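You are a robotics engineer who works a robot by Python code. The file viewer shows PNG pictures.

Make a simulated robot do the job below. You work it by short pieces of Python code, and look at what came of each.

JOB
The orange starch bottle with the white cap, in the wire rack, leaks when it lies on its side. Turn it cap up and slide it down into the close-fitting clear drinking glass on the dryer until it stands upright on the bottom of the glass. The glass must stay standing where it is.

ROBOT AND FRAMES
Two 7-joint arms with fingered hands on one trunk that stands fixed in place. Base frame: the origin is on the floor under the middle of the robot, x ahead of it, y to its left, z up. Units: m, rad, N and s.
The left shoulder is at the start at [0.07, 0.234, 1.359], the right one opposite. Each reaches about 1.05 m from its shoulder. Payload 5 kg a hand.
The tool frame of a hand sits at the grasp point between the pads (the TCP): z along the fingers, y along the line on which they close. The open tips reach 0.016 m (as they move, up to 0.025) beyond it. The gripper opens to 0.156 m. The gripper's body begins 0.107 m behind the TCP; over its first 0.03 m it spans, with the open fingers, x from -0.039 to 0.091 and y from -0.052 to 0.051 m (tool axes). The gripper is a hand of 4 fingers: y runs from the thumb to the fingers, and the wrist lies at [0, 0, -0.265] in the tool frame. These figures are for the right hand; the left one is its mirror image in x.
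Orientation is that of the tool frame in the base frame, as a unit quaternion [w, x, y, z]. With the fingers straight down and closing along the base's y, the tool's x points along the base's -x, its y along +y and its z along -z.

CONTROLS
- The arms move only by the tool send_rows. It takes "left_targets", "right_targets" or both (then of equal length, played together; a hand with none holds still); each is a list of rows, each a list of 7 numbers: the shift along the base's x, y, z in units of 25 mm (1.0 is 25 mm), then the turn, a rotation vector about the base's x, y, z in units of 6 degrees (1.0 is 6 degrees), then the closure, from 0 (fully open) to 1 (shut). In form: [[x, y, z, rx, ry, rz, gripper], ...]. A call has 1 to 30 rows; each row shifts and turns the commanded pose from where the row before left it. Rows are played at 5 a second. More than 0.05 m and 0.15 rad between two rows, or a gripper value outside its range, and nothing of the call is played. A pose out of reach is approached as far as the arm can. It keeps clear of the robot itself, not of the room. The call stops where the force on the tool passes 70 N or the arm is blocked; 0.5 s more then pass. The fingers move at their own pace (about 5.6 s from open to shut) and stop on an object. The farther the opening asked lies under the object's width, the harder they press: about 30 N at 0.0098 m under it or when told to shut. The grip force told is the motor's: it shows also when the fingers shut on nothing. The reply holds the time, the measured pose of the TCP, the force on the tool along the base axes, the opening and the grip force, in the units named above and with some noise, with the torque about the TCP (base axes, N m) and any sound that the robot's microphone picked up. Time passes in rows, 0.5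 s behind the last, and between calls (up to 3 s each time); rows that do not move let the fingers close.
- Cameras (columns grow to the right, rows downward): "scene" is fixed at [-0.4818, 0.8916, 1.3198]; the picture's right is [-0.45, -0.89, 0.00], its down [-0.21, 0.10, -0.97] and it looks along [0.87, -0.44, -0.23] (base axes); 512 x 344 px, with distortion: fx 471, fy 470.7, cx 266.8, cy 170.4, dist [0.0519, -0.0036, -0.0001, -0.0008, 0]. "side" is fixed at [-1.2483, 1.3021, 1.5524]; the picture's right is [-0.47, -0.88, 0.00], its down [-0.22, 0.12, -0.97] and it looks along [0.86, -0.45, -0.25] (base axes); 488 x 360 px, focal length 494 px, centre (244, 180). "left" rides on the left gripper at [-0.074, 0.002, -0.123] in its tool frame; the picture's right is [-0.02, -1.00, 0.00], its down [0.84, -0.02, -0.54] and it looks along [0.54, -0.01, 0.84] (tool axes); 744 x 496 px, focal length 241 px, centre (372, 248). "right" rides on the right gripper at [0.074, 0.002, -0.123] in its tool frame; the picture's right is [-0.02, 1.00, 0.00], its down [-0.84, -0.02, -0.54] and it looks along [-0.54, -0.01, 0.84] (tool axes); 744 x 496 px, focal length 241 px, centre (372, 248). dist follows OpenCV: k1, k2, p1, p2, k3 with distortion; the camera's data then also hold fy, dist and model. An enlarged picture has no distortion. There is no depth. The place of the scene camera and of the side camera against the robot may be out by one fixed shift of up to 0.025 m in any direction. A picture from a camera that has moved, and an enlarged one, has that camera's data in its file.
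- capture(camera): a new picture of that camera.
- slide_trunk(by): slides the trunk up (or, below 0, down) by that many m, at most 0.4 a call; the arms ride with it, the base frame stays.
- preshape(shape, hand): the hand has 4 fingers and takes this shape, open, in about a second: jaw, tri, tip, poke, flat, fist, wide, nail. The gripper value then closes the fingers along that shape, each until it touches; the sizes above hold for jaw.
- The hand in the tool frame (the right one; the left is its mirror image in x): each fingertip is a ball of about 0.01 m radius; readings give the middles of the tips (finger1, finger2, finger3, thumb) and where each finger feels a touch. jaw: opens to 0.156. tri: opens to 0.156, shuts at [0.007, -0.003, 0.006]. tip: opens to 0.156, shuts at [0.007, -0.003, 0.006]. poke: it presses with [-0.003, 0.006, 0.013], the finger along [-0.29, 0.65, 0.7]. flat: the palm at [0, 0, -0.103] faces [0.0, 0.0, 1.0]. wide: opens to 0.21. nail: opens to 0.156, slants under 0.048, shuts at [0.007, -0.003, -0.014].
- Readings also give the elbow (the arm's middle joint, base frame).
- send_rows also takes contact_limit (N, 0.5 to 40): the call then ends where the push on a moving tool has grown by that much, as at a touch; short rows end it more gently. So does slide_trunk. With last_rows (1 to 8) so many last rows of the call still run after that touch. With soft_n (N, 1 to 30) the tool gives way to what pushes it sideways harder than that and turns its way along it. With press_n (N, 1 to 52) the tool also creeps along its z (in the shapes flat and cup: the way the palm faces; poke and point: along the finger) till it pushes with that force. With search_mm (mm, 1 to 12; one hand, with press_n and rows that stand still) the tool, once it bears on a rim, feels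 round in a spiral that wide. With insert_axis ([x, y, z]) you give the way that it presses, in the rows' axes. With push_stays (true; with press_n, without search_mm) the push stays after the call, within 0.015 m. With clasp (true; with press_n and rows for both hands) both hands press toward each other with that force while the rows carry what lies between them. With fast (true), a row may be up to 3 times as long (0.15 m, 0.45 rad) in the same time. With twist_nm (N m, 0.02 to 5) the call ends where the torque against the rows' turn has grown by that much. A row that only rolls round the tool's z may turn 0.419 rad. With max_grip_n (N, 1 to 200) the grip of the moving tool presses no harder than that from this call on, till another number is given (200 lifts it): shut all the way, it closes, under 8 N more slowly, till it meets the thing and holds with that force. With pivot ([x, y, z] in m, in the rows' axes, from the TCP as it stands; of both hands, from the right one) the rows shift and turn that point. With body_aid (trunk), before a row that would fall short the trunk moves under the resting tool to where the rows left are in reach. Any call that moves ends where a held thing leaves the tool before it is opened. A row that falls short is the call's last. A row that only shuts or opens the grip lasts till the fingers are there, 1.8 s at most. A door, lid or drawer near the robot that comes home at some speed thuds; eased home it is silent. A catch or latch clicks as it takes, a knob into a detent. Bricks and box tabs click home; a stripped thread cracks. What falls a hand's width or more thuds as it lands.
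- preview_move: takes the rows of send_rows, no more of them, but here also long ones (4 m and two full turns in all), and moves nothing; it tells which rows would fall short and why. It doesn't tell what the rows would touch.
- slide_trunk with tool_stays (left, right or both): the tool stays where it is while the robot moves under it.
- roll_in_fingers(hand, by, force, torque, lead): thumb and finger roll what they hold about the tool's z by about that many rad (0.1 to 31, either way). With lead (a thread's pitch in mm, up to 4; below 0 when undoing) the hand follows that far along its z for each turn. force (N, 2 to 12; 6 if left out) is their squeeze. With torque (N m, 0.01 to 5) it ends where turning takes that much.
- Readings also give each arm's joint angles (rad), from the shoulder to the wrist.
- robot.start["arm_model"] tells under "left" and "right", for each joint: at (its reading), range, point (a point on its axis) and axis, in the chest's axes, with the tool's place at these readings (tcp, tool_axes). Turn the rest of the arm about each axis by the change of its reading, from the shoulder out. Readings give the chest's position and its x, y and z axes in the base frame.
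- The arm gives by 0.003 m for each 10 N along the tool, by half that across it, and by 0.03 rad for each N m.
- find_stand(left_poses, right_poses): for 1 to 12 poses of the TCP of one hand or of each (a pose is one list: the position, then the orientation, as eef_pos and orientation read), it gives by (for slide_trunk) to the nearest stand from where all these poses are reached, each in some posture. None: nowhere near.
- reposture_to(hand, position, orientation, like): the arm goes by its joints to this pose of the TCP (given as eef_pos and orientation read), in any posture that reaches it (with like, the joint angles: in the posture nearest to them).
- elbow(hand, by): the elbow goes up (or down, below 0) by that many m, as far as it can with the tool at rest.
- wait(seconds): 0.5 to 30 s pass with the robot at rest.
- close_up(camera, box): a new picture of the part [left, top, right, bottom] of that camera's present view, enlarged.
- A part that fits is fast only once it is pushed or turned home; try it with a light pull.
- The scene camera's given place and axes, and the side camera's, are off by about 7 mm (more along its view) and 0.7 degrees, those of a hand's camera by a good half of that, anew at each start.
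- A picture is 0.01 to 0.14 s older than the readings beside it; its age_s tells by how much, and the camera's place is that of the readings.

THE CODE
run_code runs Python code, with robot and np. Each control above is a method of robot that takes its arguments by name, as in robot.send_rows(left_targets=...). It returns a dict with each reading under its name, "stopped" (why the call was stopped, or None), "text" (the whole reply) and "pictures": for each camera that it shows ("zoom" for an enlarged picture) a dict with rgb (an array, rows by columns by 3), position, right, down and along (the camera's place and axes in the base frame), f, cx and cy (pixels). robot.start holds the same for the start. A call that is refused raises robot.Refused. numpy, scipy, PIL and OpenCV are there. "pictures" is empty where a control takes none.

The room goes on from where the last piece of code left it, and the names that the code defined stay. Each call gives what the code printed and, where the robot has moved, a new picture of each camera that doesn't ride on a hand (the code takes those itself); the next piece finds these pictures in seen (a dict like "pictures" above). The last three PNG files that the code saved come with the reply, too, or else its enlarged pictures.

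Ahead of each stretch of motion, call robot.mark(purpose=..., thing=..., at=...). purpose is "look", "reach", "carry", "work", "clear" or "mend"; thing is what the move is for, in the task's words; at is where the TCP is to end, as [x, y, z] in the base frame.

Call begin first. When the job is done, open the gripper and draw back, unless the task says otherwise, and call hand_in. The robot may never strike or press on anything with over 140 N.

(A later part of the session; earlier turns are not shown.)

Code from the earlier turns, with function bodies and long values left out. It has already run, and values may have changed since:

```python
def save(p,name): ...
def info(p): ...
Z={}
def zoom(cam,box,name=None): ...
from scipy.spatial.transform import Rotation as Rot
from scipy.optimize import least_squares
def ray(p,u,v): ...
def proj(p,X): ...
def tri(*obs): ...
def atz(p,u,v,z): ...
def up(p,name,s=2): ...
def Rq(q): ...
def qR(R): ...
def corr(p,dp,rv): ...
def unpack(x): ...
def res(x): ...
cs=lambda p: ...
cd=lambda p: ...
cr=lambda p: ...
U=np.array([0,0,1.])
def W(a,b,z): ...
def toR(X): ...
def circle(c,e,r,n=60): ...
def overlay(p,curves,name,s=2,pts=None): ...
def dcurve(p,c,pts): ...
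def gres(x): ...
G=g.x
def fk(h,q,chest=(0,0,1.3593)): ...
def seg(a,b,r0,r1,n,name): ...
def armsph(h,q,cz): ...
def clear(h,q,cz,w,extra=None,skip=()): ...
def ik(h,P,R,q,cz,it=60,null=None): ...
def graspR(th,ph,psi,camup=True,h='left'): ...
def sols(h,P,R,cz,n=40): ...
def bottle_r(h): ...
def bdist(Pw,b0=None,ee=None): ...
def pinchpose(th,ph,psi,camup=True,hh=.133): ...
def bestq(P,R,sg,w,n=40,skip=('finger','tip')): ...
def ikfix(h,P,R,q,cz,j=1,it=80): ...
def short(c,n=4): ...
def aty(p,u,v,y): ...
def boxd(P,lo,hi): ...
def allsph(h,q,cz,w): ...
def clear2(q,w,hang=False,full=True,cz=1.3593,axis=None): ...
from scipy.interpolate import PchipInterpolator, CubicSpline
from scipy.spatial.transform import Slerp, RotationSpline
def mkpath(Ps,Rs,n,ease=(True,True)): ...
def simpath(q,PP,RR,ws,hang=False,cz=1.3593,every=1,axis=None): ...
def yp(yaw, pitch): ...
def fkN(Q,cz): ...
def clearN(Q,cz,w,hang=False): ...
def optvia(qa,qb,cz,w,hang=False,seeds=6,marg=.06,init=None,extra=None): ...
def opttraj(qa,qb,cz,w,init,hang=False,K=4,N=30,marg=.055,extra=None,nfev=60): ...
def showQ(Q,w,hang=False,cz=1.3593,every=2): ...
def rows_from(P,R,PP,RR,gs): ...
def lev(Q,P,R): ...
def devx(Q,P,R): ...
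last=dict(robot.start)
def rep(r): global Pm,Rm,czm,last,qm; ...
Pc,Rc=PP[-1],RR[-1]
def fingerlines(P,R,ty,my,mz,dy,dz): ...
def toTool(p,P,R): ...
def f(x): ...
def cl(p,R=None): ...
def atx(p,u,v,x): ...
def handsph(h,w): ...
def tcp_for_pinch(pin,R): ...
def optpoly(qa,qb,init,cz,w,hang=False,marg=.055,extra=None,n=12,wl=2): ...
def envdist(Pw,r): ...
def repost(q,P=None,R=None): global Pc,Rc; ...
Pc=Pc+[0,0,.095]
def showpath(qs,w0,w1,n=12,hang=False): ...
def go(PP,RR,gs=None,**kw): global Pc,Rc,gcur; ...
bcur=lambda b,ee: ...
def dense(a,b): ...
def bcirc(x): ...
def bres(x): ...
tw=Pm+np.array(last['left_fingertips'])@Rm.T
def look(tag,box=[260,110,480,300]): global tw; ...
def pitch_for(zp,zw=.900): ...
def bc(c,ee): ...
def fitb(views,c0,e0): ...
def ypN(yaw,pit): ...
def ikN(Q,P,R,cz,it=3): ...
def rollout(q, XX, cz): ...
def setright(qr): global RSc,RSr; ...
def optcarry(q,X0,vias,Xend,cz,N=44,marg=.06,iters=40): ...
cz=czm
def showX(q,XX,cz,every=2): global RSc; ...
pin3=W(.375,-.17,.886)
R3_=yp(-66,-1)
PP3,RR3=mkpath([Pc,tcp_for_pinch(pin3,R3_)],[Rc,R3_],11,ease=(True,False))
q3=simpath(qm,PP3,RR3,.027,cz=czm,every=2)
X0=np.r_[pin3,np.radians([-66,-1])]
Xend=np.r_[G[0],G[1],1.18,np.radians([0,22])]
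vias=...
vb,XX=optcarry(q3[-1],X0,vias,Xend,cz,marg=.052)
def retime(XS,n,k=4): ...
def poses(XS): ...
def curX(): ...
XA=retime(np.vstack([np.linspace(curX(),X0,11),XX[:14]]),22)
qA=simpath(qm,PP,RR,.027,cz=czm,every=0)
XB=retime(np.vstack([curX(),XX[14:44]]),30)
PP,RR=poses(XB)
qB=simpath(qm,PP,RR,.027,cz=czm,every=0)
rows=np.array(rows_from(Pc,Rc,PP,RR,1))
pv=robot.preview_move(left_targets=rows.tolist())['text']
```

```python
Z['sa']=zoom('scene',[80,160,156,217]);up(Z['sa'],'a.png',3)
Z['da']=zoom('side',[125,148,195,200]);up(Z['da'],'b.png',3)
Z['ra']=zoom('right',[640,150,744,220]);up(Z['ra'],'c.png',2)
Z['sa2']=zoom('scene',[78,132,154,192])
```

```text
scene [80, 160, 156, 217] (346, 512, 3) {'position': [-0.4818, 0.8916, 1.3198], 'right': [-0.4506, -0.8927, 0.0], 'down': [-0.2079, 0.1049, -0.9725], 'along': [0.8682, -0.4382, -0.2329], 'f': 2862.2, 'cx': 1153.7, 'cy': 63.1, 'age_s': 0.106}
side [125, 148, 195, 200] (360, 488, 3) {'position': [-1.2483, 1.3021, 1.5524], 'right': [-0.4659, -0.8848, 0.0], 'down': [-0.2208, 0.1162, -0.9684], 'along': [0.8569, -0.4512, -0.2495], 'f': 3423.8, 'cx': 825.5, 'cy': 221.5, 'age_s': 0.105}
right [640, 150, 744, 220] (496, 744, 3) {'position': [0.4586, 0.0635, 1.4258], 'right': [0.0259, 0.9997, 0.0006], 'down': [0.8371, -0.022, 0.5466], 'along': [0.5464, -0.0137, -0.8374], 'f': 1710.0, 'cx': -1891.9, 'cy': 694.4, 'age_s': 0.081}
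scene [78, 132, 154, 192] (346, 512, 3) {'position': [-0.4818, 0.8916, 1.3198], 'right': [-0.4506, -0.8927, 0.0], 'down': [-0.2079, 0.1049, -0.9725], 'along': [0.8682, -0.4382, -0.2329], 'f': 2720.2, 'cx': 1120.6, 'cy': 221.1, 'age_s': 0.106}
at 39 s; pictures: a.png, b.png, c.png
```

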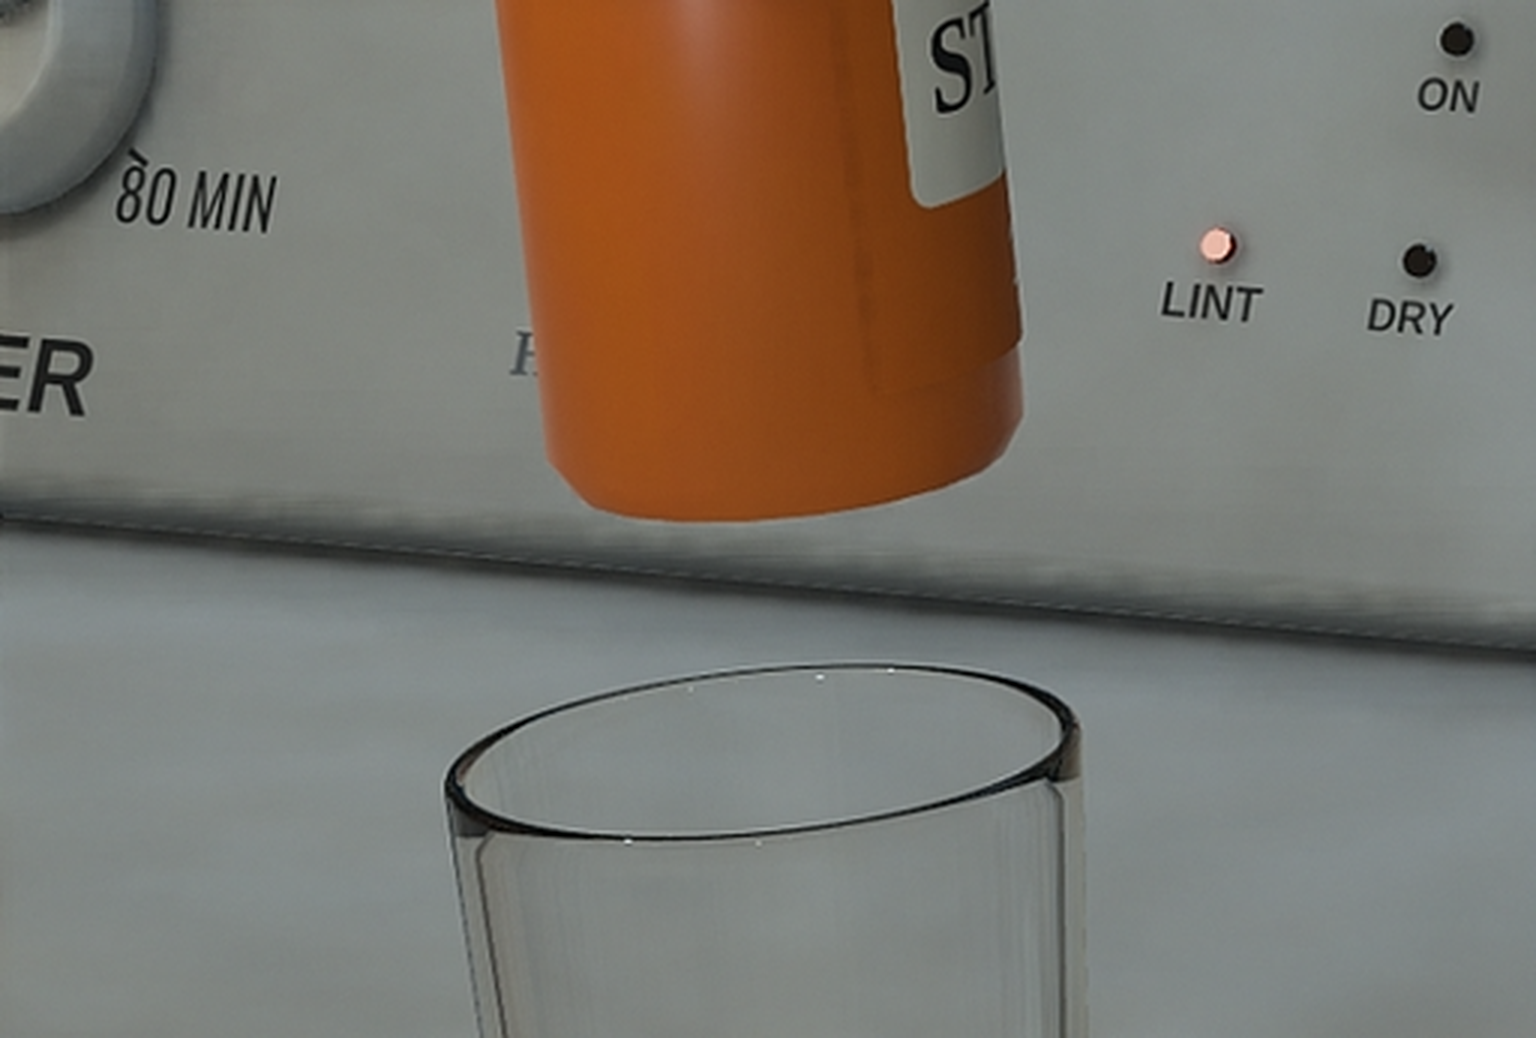

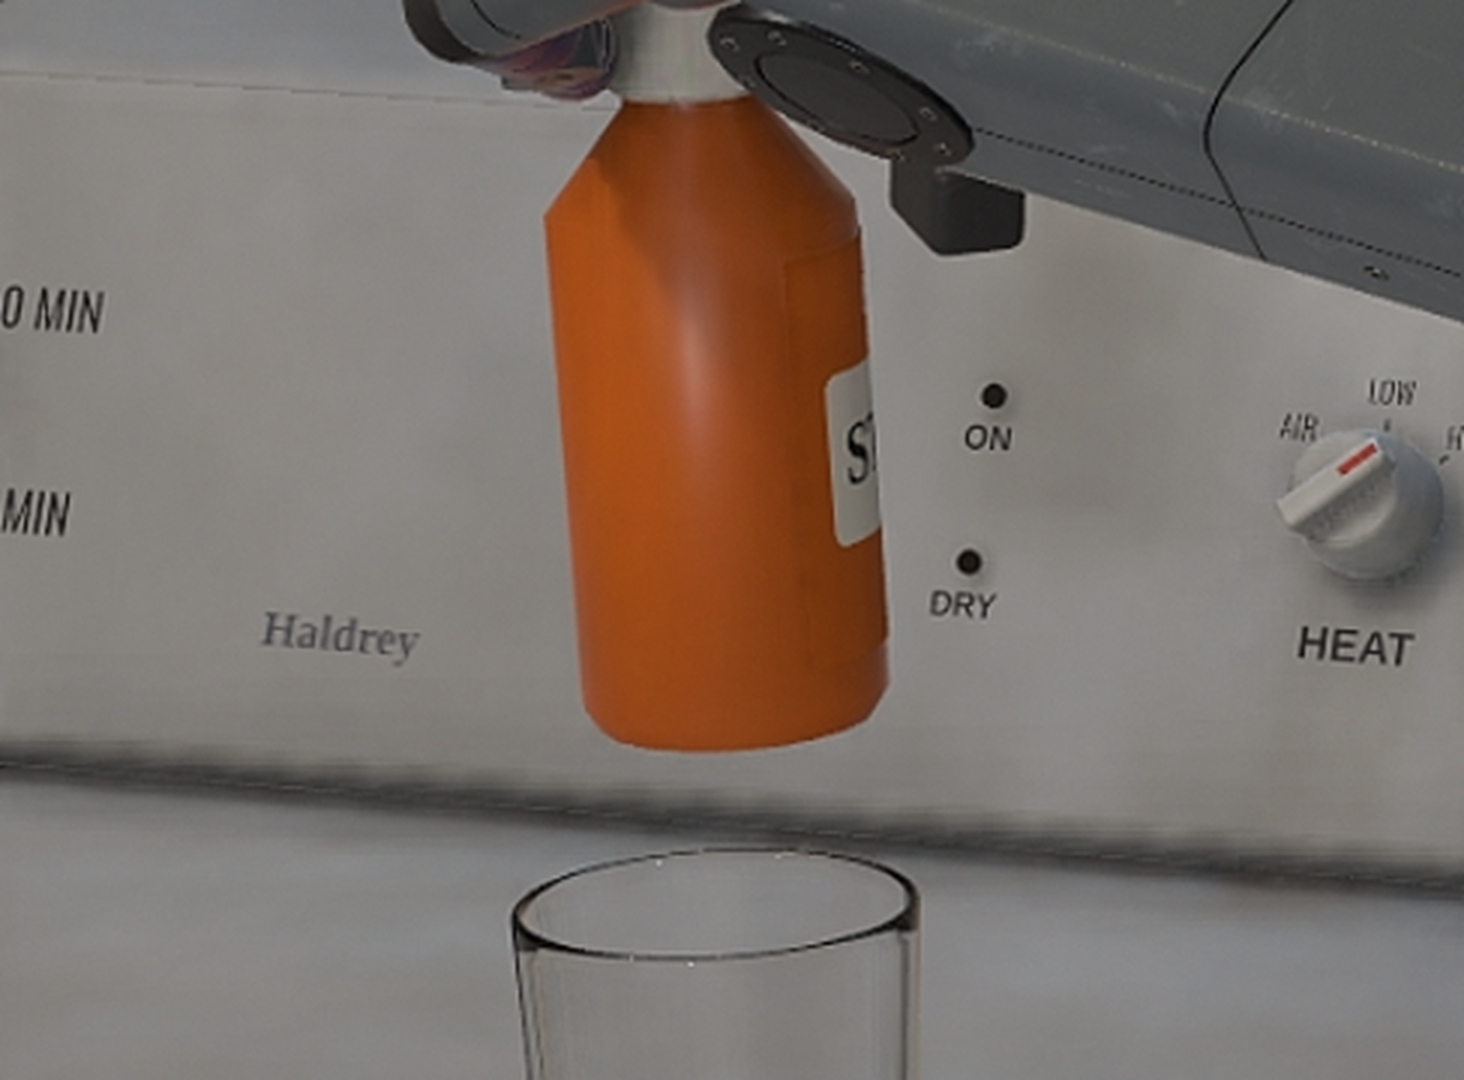

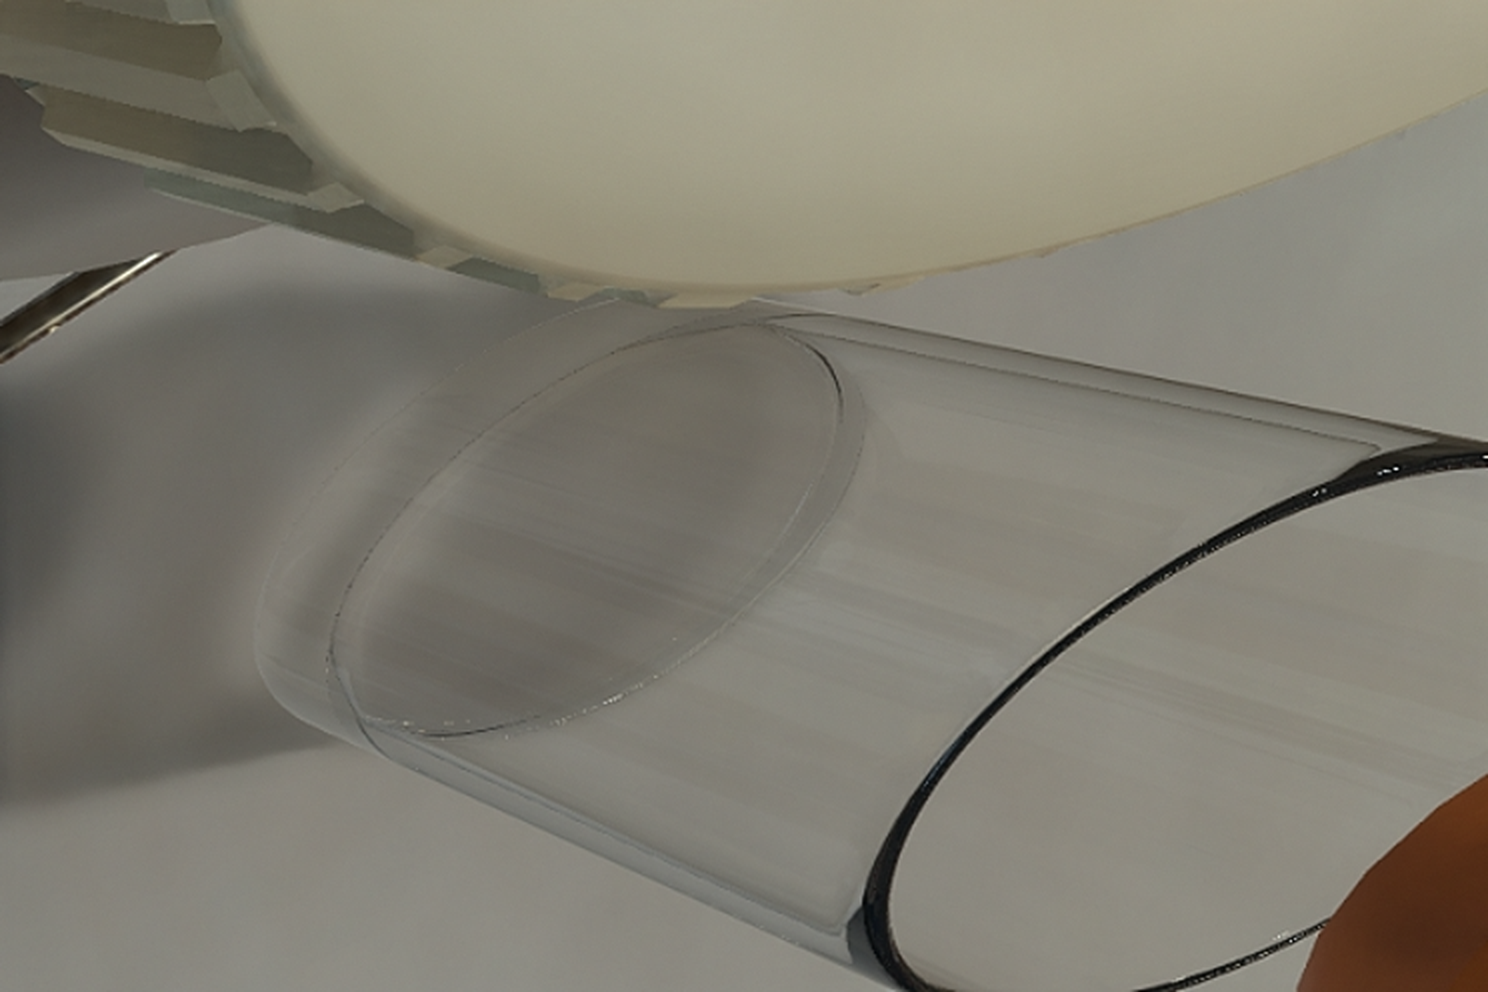

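```python
def silh(p,c,ee,r):
    v=c-np.array(p['position']);v=v-ee*(v@ee);d=np.linalg.norm(v);v/=d;n=np.cross(ee,v);s=r/d
    pts=np.array([c+r*(sg*n*np.sqrt(1-s*s)-v*s) for sg in(1,-1)]);uv=proj(p,pts);return uv[np.argsort(uv[:,0])]
def dline(a,b,pts):
    d=(b-a)/np.linalg.norm(b-a);return (np.array(pts)-a)@np.array([-d[1],d[0]])
views=[(cs(Z['sa']),3,dict(rim=[(445,785),(460,752),(520,715),(620,686),(740,668),(850,663),(960,669),(1040,690),(1079,725),(620,840),(760,837),(900,815)],foot=[(595,507),(650,519),(720,522),(820,514),(900,499),(960,478),(1003,455)],L=[(496,0),(522,230),(548,457)],R=[(1024,413),(1019,350)],ch=[(548,457),(1024,413)])),
(cd(Z['da']),3,dict(rim=[(512,918),(540,886),(620,859),(730,848),(830,854),(900,876),(919,900),(600,955),(690,960),(800,951)],foot=[(615,738),(660,749),(720,751),(790,743),(865,719)],L=[(545,216),(584,705)],R=[(855,198),(888,682)],ch=[(584,705),(888,682)],sh=[(545,216),(855,198)])),
(cr(Z['ra']),2,dict(rim=[(862,905),(880,845),(930,768),(1020,672),(1120,594),(1240,521),(1340,474),(1200,983),(1320,930)],foot=[(1488,772),(1430,820),(1370,868),(1325,925),(1300,985)])),
(cl(Z['l9']),2,dict(L=[(535,432)],R=[(962,0),(941,432)],sh=[(535,432),(941,432),(682,316),(620,328)]))]
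pinm=tw[[0,3]].mean(0)
def jfit(views,pinm,g0,f0):
    def un(x):
        ee=np.array([x[7],x[8],1]);return x[:3],x[3],x[4:7],ee/np.linalg.norm(ee),x[9],x[10],x[11],x[12]
    def curves(x):
        g,rg,f,ee,rb,rf,hc,hs=un(x);return dict(rim=circle(g,U,rg,150),foot=circle(f,ee,rf,150),ch=circle(f+hc*ee,ee,rb,150),sh=circle(f+hs*ee,ee,rb,150))
    def rs(x):
        g,rg,f,ee,rb,rf,hc,hs=un(x);cc=curves(x);r=[]
        for i,(p,s,ob) in enumerate(views):
            p=corr(p,x[13+3*i:16+3*i],np.zeros(3));a=silh(p,f,ee,rb);b=silh(p,f+.1*ee,ee,rb)
            for k,v in ob.items():
                v=np.array(v)/s
                if k in'LR': r.append(dline(a['LR'.index(k)],b['LR'.index(k)],v)/.6)
                else: r.append(dcurve(p,cc[k],v)/.8)
                if k in('ch','sh'): r.append((silh(p,f+(hc if k=='ch' else hs)*ee,ee,rb)[:,1]-v[:2,1])/1.5)
        d=pinm-f;r+=[x[13:]/.003,(d-ee*(d@ee))/.002,[(rb-.0305)/.001,(rf-.026)/.002,(hc-.005)/.002,(hs-.1)/.003]]
        return np.concatenate(r)
    o=least_squares(rs,np.r_[g0,.04,f0,0,0,.0305,.026,.005,.1,np.zeros(3*len(views))],x_scale=.001)
    g,rg,f,ee,rb,rf,hc,hs=un(o.x);print('cost',o.cost,'glass',g,rg,'foot',f,'axis deg',np.degrees(ee[:2]),rb,rf,hc,hs,'\ncams',o.x[13:],'\nfoot-glass',f-g,'pinch height',(pinm-f)@ee,'off',pinm-f-ee*((pinm-f)@ee))
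    return g,f,ee,curves(o.x),o.x
g,f,ee,cc,xj=jfit(views,pinm,G[:3],pinm-.135*U)
for i,n in enumerate('abc'): overlay(corr(views[i][0],xj[13+3*i:16+3*i],np.zeros(3)),list(cc.values()),n+'.png',2 if i<2 else 1)
```

```text
cost 198.04984550311806 glass [0.6583 0.7215 1.0054] 0.04011678461404922 foot [0.6616 0.7148 1.0449] axis deg [-4.551   1.8602] 0.02992958765057735 0.028842841208597078 0.0022026256127997417 0.10156630310018394 
cams [-0.0002 -0.0002  0.     -0.0013  0.0005 -0.0002  0.0059  0.0016 -0.0012  0.0054 -0.0023  0.0021] 
foot-glass [ 0.0033 -0.0067  0.0395] pinch height 0.1351377423778783 off [ 0.0043 -0.0001  0.0003]
at 39 s; pictures: a.png, b.png, c.png
```

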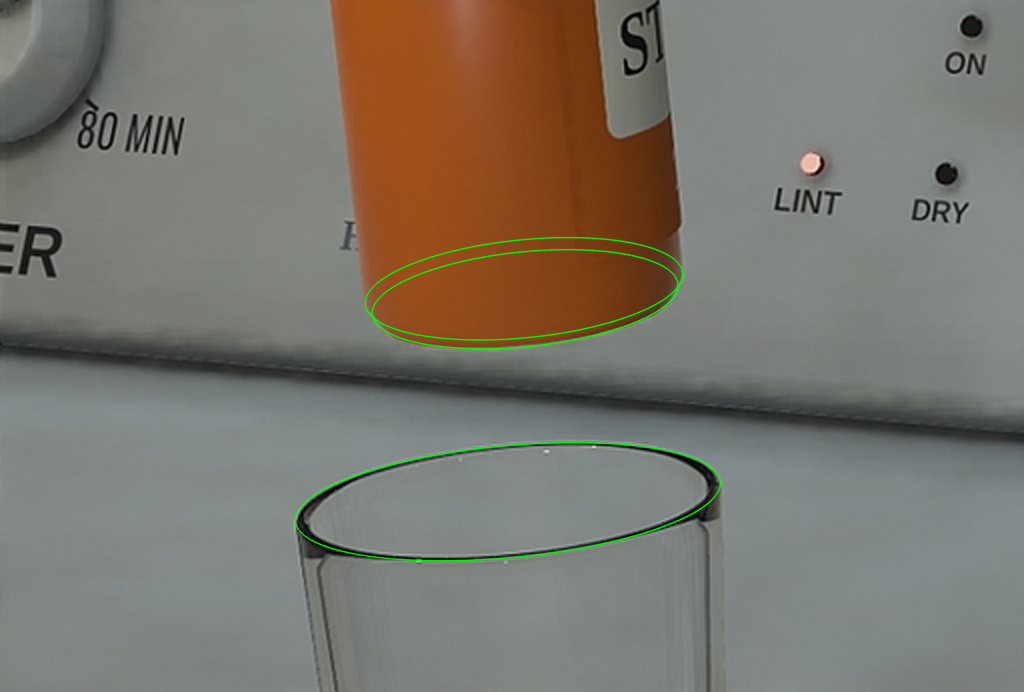

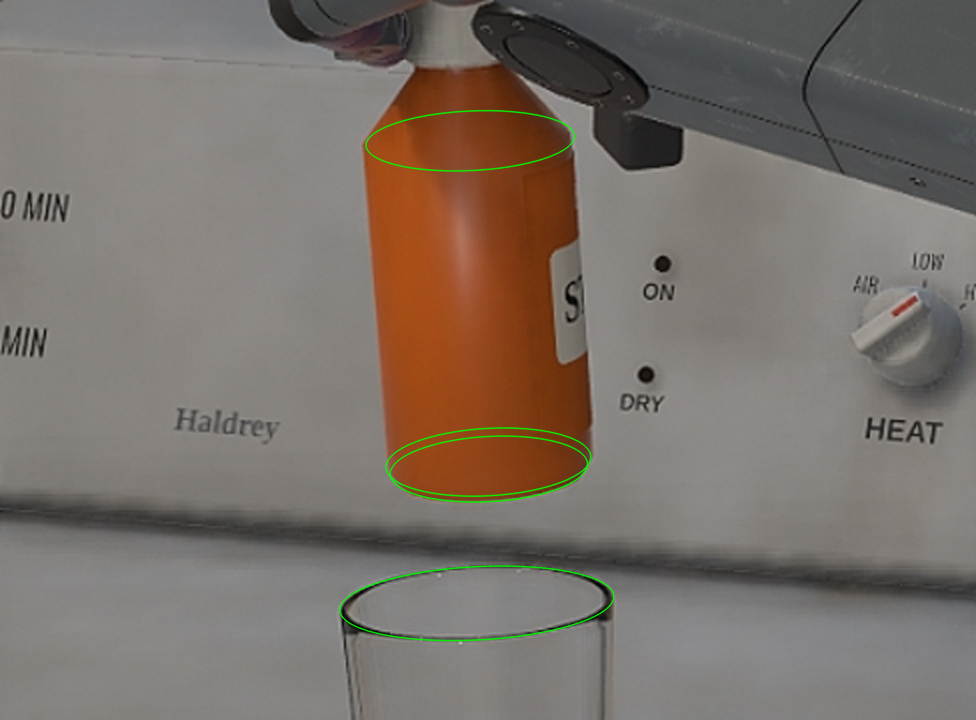

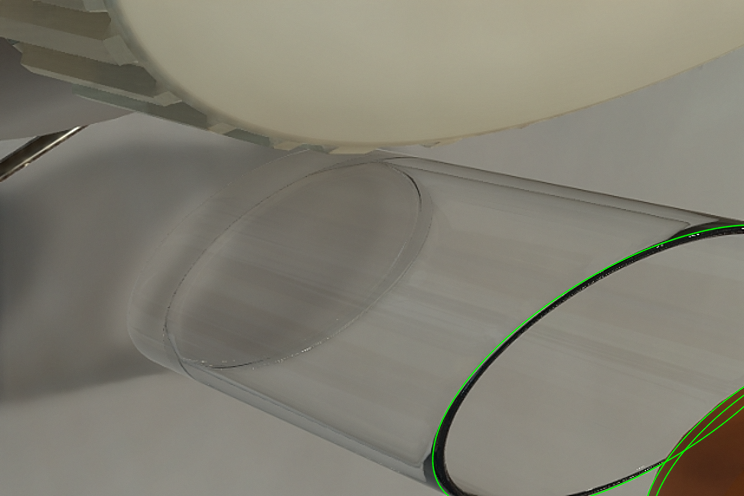

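```python
def dhull(p,cs_,pts):
    uv=np.vstack([proj(p,c) for c in cs_]);a=np.linspace(0,2*np.pi,720,endpoint=False);N=np.stack([np.cos(a),np.sin(a)])
    return (np.array(pts)@N-(uv@N).max(0)).max(1)
def jfit(views,pinm,g0,f0):
    def un(x):
        ee=np.array([x[7],x[8],1]);return x[:3],x[3],x[4:7],ee/np.linalg.norm(ee),x[9],x[10],x[11],x[12]
    def curves(x):
        g,rg,f,ee,rb,rf,hc,hs=un(x);return dict(rim=circle(g,U,rg,150),foot=circle(f,ee,rf,150),ch=circle(f+hc*ee,ee,rb,150),sh=circle(f+hs*ee,ee,rb,150))
    def rs(x):
        g,rg,f,ee,rb,rf,hc,hs=un(x);cc=curves(x);r=[]
        for i,(p,s,ob) in enumerate(views):
            p=corr(p,x[13+3*i:16+3*i],np.zeros(3));a=silh(p,f+.02*ee,ee,rb);b=silh(p,f+.1*ee,ee,rb)
            for k,v in ob.items():
                v=np.array(v)/s
                if k in'LR': r.append(dline(a['LR'.index(k)],b['LR'.index(k)],v)/.6)
                elif k=='foot': r.append(dhull(p,[cc['foot'],cc['ch'],cc['sh']],v)/.8)
                else: r.append(dcurve(p,cc[k],v)/.8)
                if k in('ch','sh'): r.append((silh(p,f+(hc if k=='ch' else hs)*ee,ee,rb)[:,1]-v[:2,1])/2.5)
        d=pinm-f;r+=[x[13:]/.003,(d-ee*(d@ee))/.002,[(rb-.0305)/.001,(rf-.026)/.002,(hc-.005)/.002,(hs-.1)/.003]]
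        return np.concatenate(r)
    o=least_squares(rs,np.r_[g0,.04,f0,0,0,.0305,.026,.005,.1,np.zeros(3*len(views))],x_scale=.001)
    g,rg,f,ee,rb,rf,hc,hs=un(o.x);print('cost',o.cost,'glass',g,rg,'foot',f,'axis deg',np.degrees(ee[:2]),rb,rf,hc,hs,'\ncams',o.x[13:],'\nfoot-glass',f-g,'pinch height',(pinm-f)@ee,'off',pinm-f-ee*((pinm-f)@ee))
    return g,f,ee,curves(o.x),o.x
views[3]=(cl(Z['l9']),2,dict(L=[(535,428)],R=[(962,0),(941,428)],sh=[(535,432),(941,432)]))
jfit(views[:3],pinm,G[:3],pinm-.135*U);jfit(views[:2],pinm,G[:3],pinm-.135*U)
g,f,ee,cc,xj=jfit(views,pinm,G[:3],pinm-.135*U)
for i,n in[(0,'a'),(2,'b'),(3,'c')]: overlay(corr(views[i][0],xj[13+3*i:16+3*i],np.zeros(3)),list(cc.values()),n+'.png',2 if i<2 else 1)
```

```text
cost 27.091789928291774 glass [0.6549 0.721  1.0069] 0.04001941088741483 foot [0.6551 0.7147 1.0448] axis deg [-0.1258  1.5064] 0.02976489557098206 0.026992962931497434 0.00416346845985162 0.10205831859730763 
cams [-0.0011 -0.0011  0.0008 -0.0012 -0.0007  0.0004  0.0031  0.0036 -0.0013] 
foot-glass [ 0.0002 -0.0063  0.038 ] pinch height 0.13512273882922302 off [ 0.0004  0.0008 -0.    ]
cost 6.579960331330637 glass [0.6565 0.7218 1.0062] 0.039839325198650265 foot [0.6557 0.7156 1.0445] axis deg [-0.2807  1.531 ] 0.029739801709203463 0.027231208342067777 0.004047491803677276 0.10206542958453381 
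cams [ 0.0007 -0.0004  0.0001 -0.0004  0.0001 -0.0001] 
foot-glass [-0.0008 -0.0062  0.0383] pinch height 0.13541949709696915 off [ 0.0001 -0.0001  0.    ]
cost 29.429841137161176 glass [0.6531 0.7217 1.007 ] 0.039993162905899736 foot [0.6528 0.7155 1.0448] axis deg [0.6928 1.2602] 0.029755595268160503 0.026752025361431463 0.004386900136104256 0.10192960757568215 
cams [-0.0017 -0.0006  0.0007 -0.0014 -0.0006  0.0001  0.0015  0.0049 -0.0016  0.0032 -0.0025  0.0007] 
foot-glass [-0.0003 -0.0061  0.0377] pinch height 0.13517878615064868 off [ 0.0007  0.0006 -0.    ]
at 39 s; pictures: a.png, b.png, c.png
```

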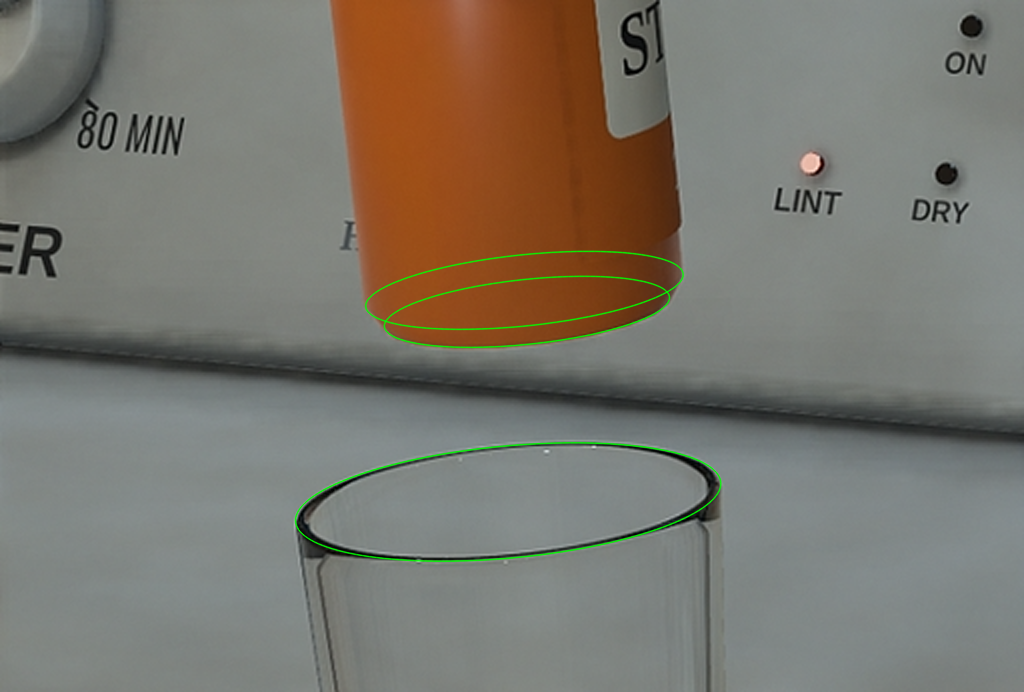

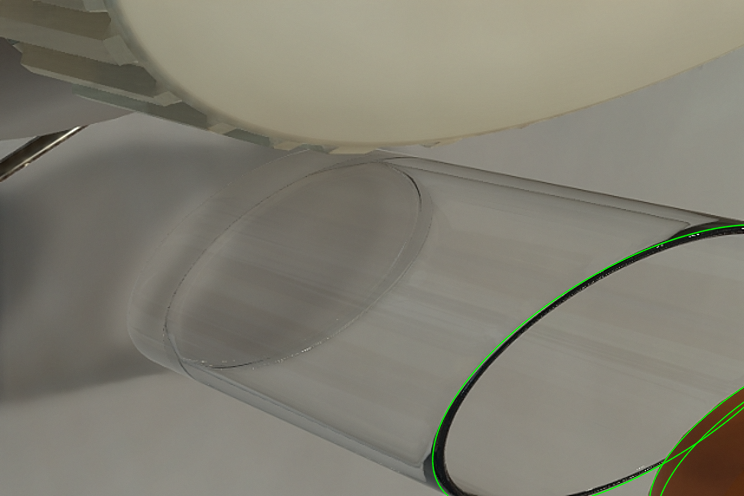

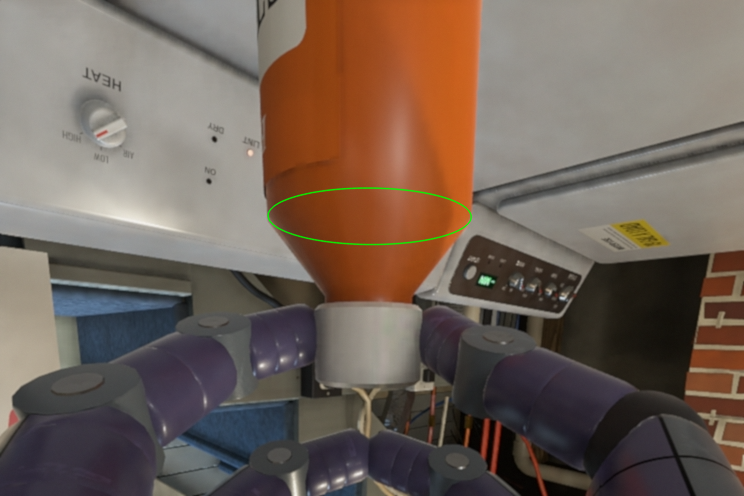

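```python
dR=Rot.from_rotvec([np.radians(1.3),0,0]).as_matrix();fc=Pc+(f-Pm)
Ra=dR@Rc;Pa=fc+[.0002,.0062,0]+dR@(Pc-fc)
robot.mark(purpose='carry',thing='orange starch bottle',at=(Pa-.118*U).tolist())
s=np.array([.15,.45,.8,1,1,1,1,1,1,1,1,1]);dz=np.array([3,9,16,23,30,37,44,51,58,65,72,76])/1000
PP=Pc+(Pa-Pc)*s[:,None]-dz[:,None]*U;RR=Slerp([0,1],Rot.from_matrix([Pc is None and Ra or Rc,Ra]))(s).as_matrix()
simpath(qm,np.vstack([PP,Pa-.122*U]),np.concatenate([RR,Ra[None]]),.027,cz=czm,every=12)
go(PP,RR,1.0,contact_limit=4)
tw=Pm+np.array(last['left_fingertips'])@Rm.T
Z['sb2']=zoom('scene',[65,170,175,245]);up(Z['sb2'],'a.png',3)
Z['db2']=zoom('side',[127,170,191,218]);up(Z['db2'],'b.png',3)
Z['rb2']=zoom('right',[640,160,744,230]);up(Z['rb2'],'c.png',2)
```

```text
0 1 [-0.001  0.525  1.2  ] [ 0.03  0.62  0.77  1.34 -1.82  0.98  0.6 ] el [0.1  0.46 1.18] elbow/hoop:128 cam/postB:134 finger/postB:135
12 1 [-0.002  0.526  1.081] [ 0.06  0.5   0.75  1.15 -1.74  0.89  0.29] el [0.11 0.42 1.16] palm/postB:70 finger/postB:75 palm/hoop:86
time: 42.7
left_eef_pos: [0.6574, 0.7241, 1.1257]
left_orientation: [-0.007, 0.828, -0.005, 0.561]
left_force: [-0.4, -0.6, -3.0]
left_moment: [0.01, -0.06, 0.01]
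left_gripper_width: 0.0218
left_grasp_force: 30.1
left_shape: jaw
left_fingertips: [[-0.0222, 0.0244, 0.0059], [0.0217, 0.0063, 0.0016], [0.0213, -0.005, 0.0009], [-0.0221, -0.0212, 0.0058]]
left_touch: [[-0.0222, 0.0176, 0.0061], -, -, [-0.0218, -0.0145, 0.0055]]
left_joint angles: [0.031, 0.552, 0.747, 1.232, -1.759, 0.908, 0.41]
left_elbow: [0.1041, 0.4392, 1.167]
left joints allow a turn about the tool's z of: [3.316, -3.142]
chest position: [0.0012, 0.0027, 1.4524]
stopped: None rack: [-0.0019  0.5271  1.1257]
err [ 0.0007  0.0002 -0.001 ] [-0.315  -0.2403  0.0981]
scene [65, 170, 175, 245] (346, 512, 3) {'position': [-0.4818, 0.8916, 1.3198], 'right': [-0.4506, -0.8927, 0.0], 'down': [-0.2079, 0.1049, -0.9725], 'along': [0.8682, -0.4382, -0.2329], 'f': 2176.7, 'cx': 928.8, 'cy': 1.8, 'age_s': 0.084}
side [127, 170, 191, 218] (360, 488, 3) {'position': [-1.2483, 1.3021, 1.5524], 'right': [-0.4659, -0.8848, 0.0], 'down': [-0.2208, 0.1162, -0.9684], 'along': [0.8569, -0.4512, -0.2495], 'f': 3709.1, 'cx': 881.5, 'cy': 75.0, 'age_s': 0.082}
right [640, 160, 744, 230] (496, 744, 3) {'position': [0.4585, 0.0634, 1.4258], 'right': [0.0259, 0.9997, 0.0007], 'down': [0.837, -0.0221, 0.5467], 'along': [0.5465, -0.0137, -0.8374], 'f': 1710.0, 'cx': -1891.9, 'cy': 623.5, 'age_s': 0.092}
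at 43 s; pictures: scene, side, a.png, b.png, c.png
```

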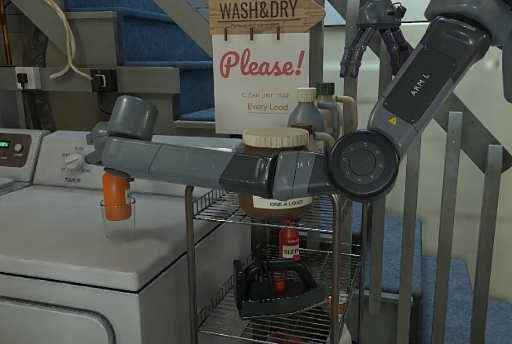

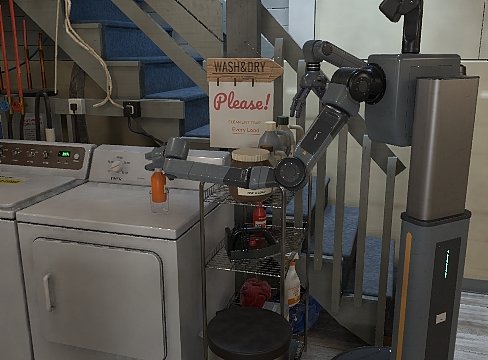

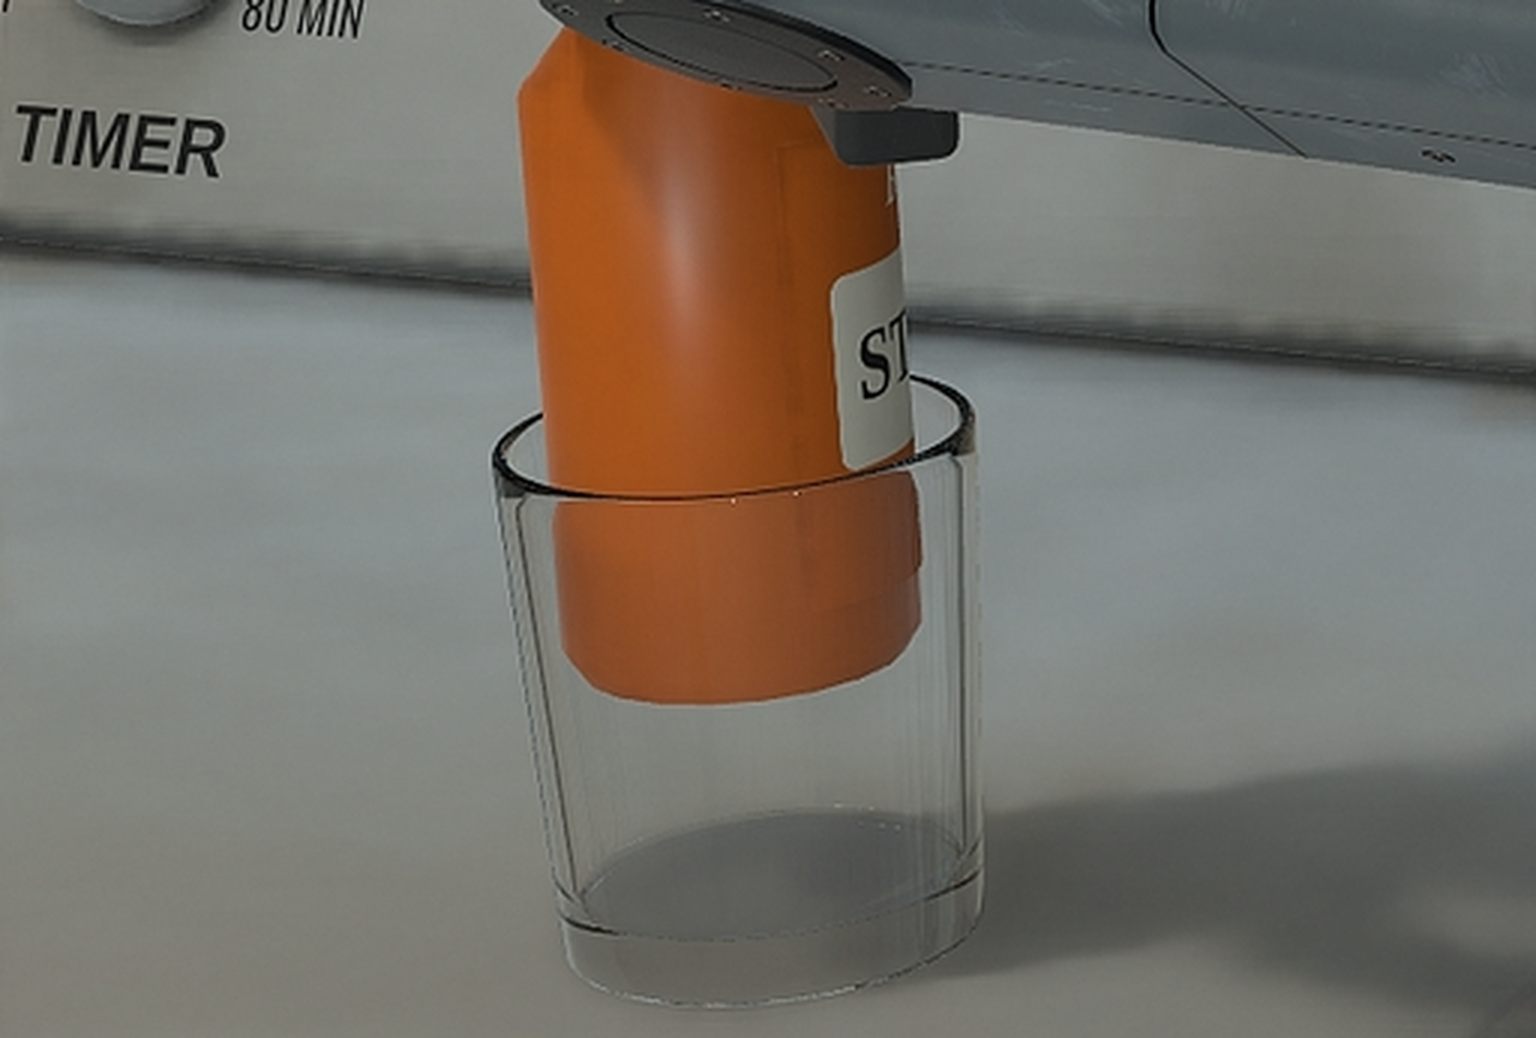

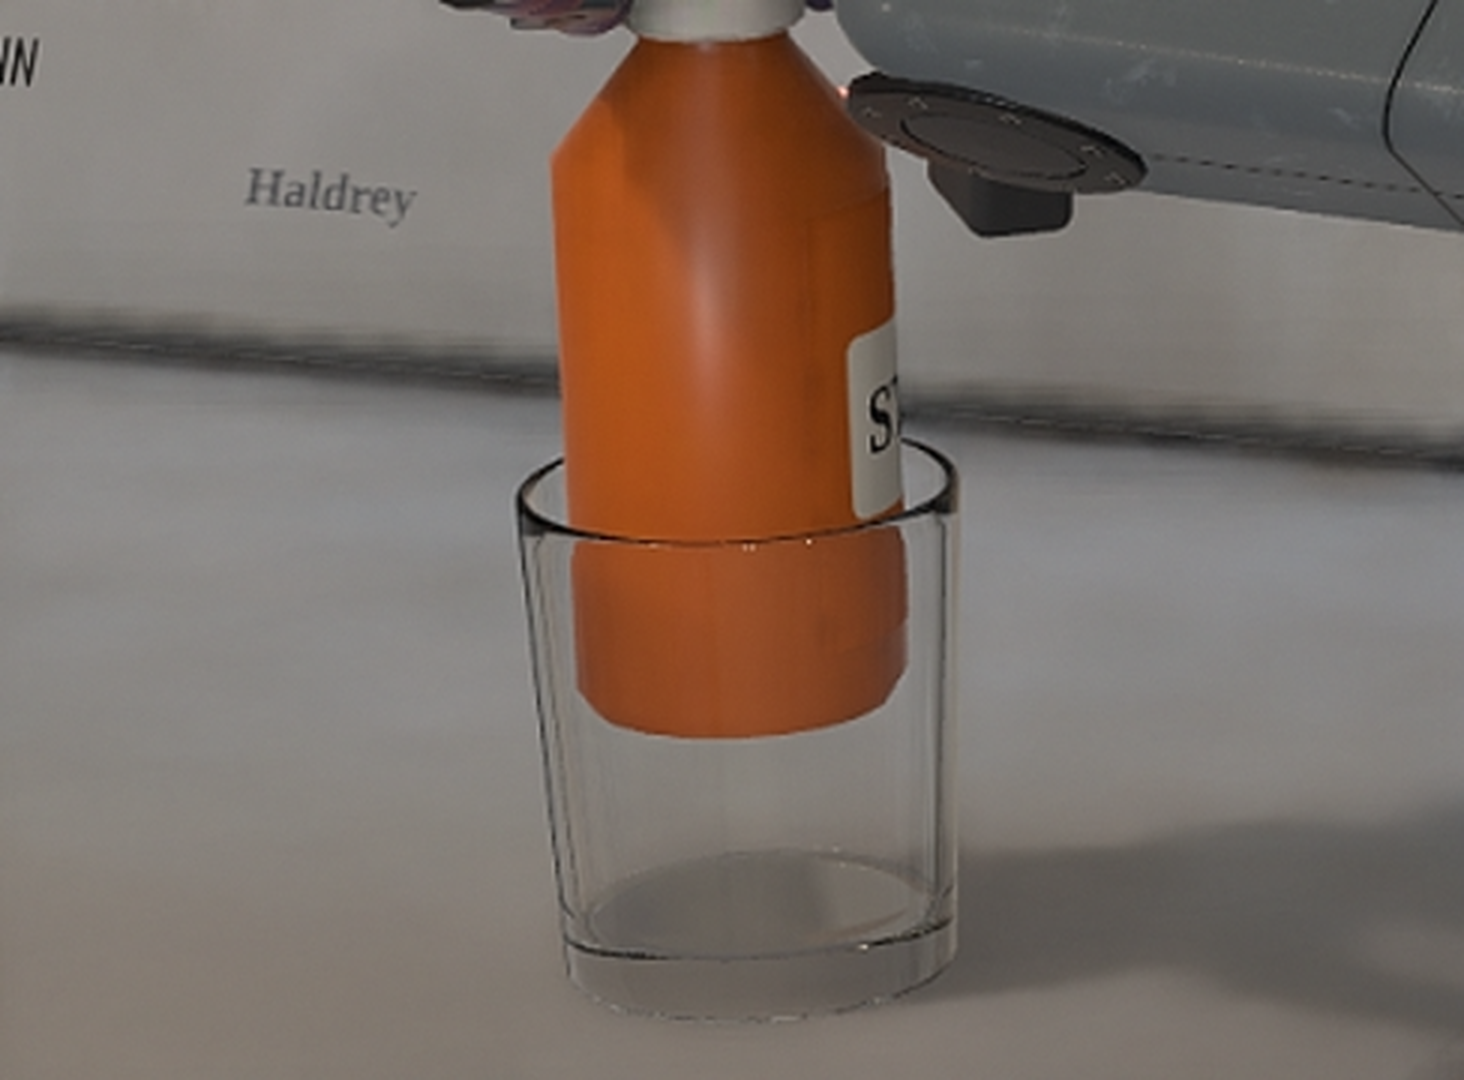

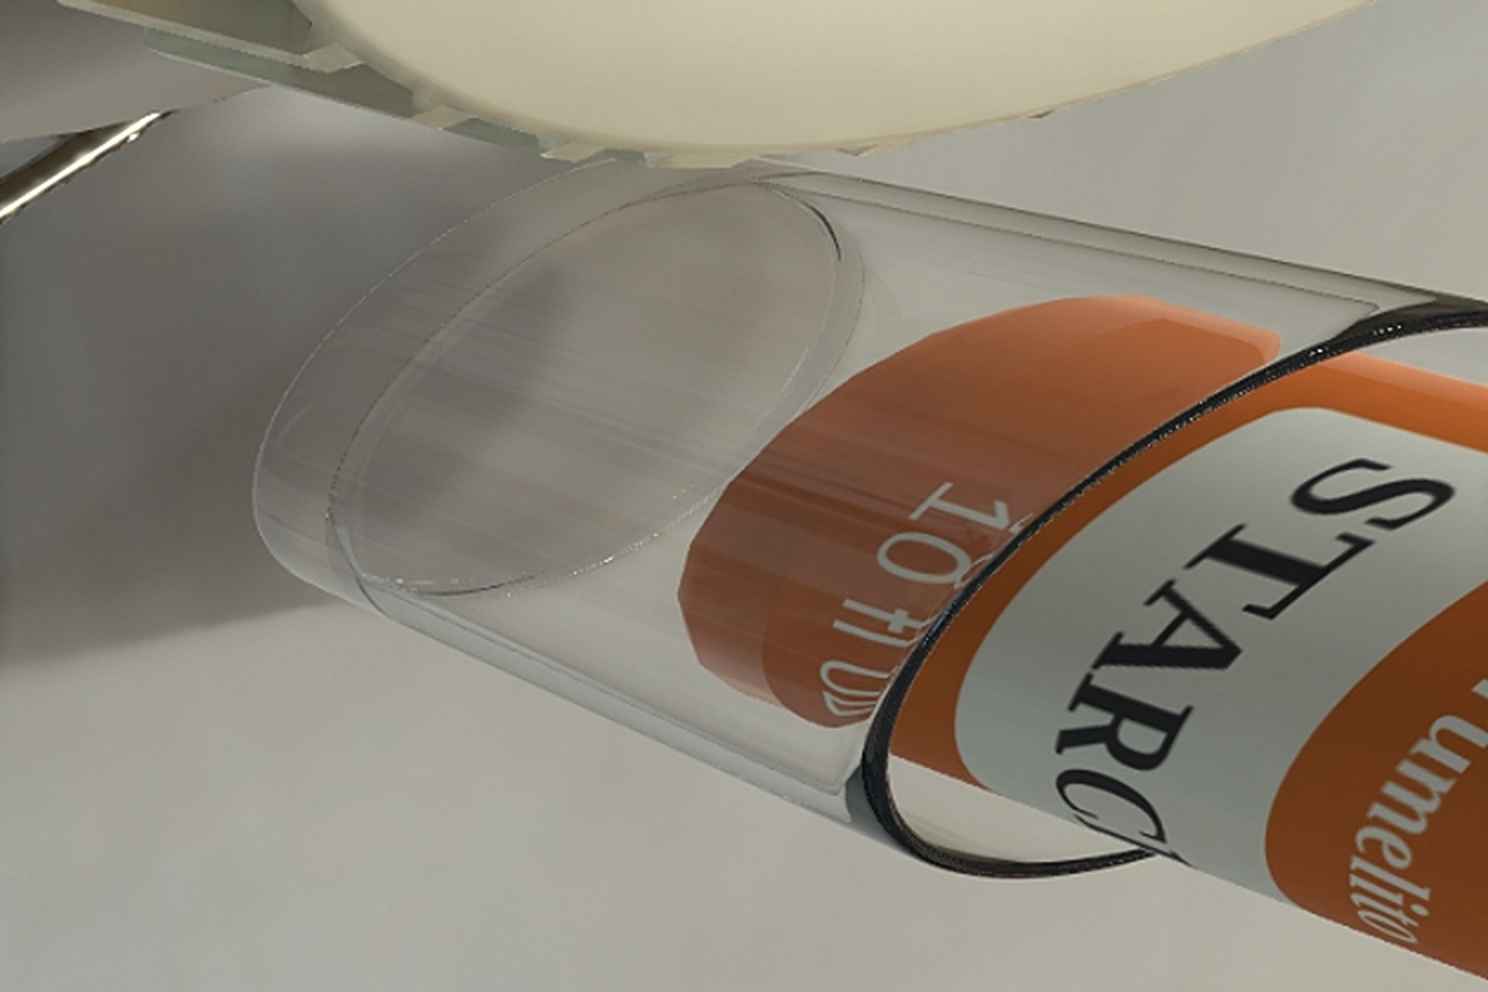

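```python
dz=np.array([3,8,13,18,23,28,32,35,37,38.5,40,41.5,43,44.5,46])/1000;s=np.minimum(np.arange(1,16)/3,1)
PP=Pc+np.outer(s,[.0012,-.0014,0])-dz[:,None]*U
go(PP,np.array([Rc]*len(PP)),1.0,contact_limit=3.5)
Z['sb3']=zoom('scene',[65,170,175,245]);up(Z['sb3'],'a.png',3)
Z['rb3']=zoom('right',[640,160,744,230]);up(Z['rb3'],'c.png',2)
```

```text
time: 46.3
left_eef_pos: [0.6592, 0.7241, 1.085]
left_orientation: [-0.006, 0.829, -0.005, 0.56]
left_force: [0.0, 0.0, -0.7]
left_moment: [-0.03, -0.02, -0.01]
left_gripper_width: 0.0218
left_grasp_force: 30.0
left_shape: jaw
left_fingertips: [[-0.0222, 0.0244, 0.0059], [0.0217, 0.0063, 0.0016], [0.0213, -0.005, 0.0009], [-0.0221, -0.0212, 0.0058]]
left_touch: [[-0.0223, 0.0187, 0.0063], -, -, [-0.0222, -0.0148, 0.0055]]
left_joint angles: [0.058, 0.51, 0.744, 1.155, -1.737, 0.885, 0.3]
left_elbow: [0.1112, 0.424, 1.1591]
left joints allow a turn about the tool's z of: [3.316, -2.793]
chest position: [0.0005, 0.0012, 1.4542]
stopped in row 15 (left hand): the force on the tool changed by as much as was asked; the commanded pose now lies on the row's line, as far along as the tool got
stopped: stopped in row 15 (left hand): the force on the tool changed by as much as was asked; the commanded pose now lies on the row's line, as far along as the tool got rack: [-0.0006  0.5284  1.085 ]
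err [0.0013 0.0016 0.0043] [-0.4101 -0.0804  0.0359]
scene [65, 170, 175, 245] (346, 512, 3) {'position': [-0.4818, 0.8916, 1.3198], 'right': [-0.4506, -0.8927, 0.0], 'down': [-0.2079, 0.1049, -0.9725], 'along': [0.8682, -0.4382, -0.2329], 'f': 2176.7, 'cx': 928.8, 'cy': 1.8, 'age_s': 0.107}
right [640, 160, 744, 230] (496, 744, 3) {'position': [0.4585, 0.0632, 1.4257], 'right': [0.0259, 0.9997, 0.0008], 'down': [0.8371, -0.0222, 0.5465], 'along': [0.5464, -0.0136, -0.8374], 'f': 1710.0, 'cx': -1891.9, 'cy': 623.5, 'age_s': 0.083}
at 46 s; pictures: scene, side, a.png, c.png
```

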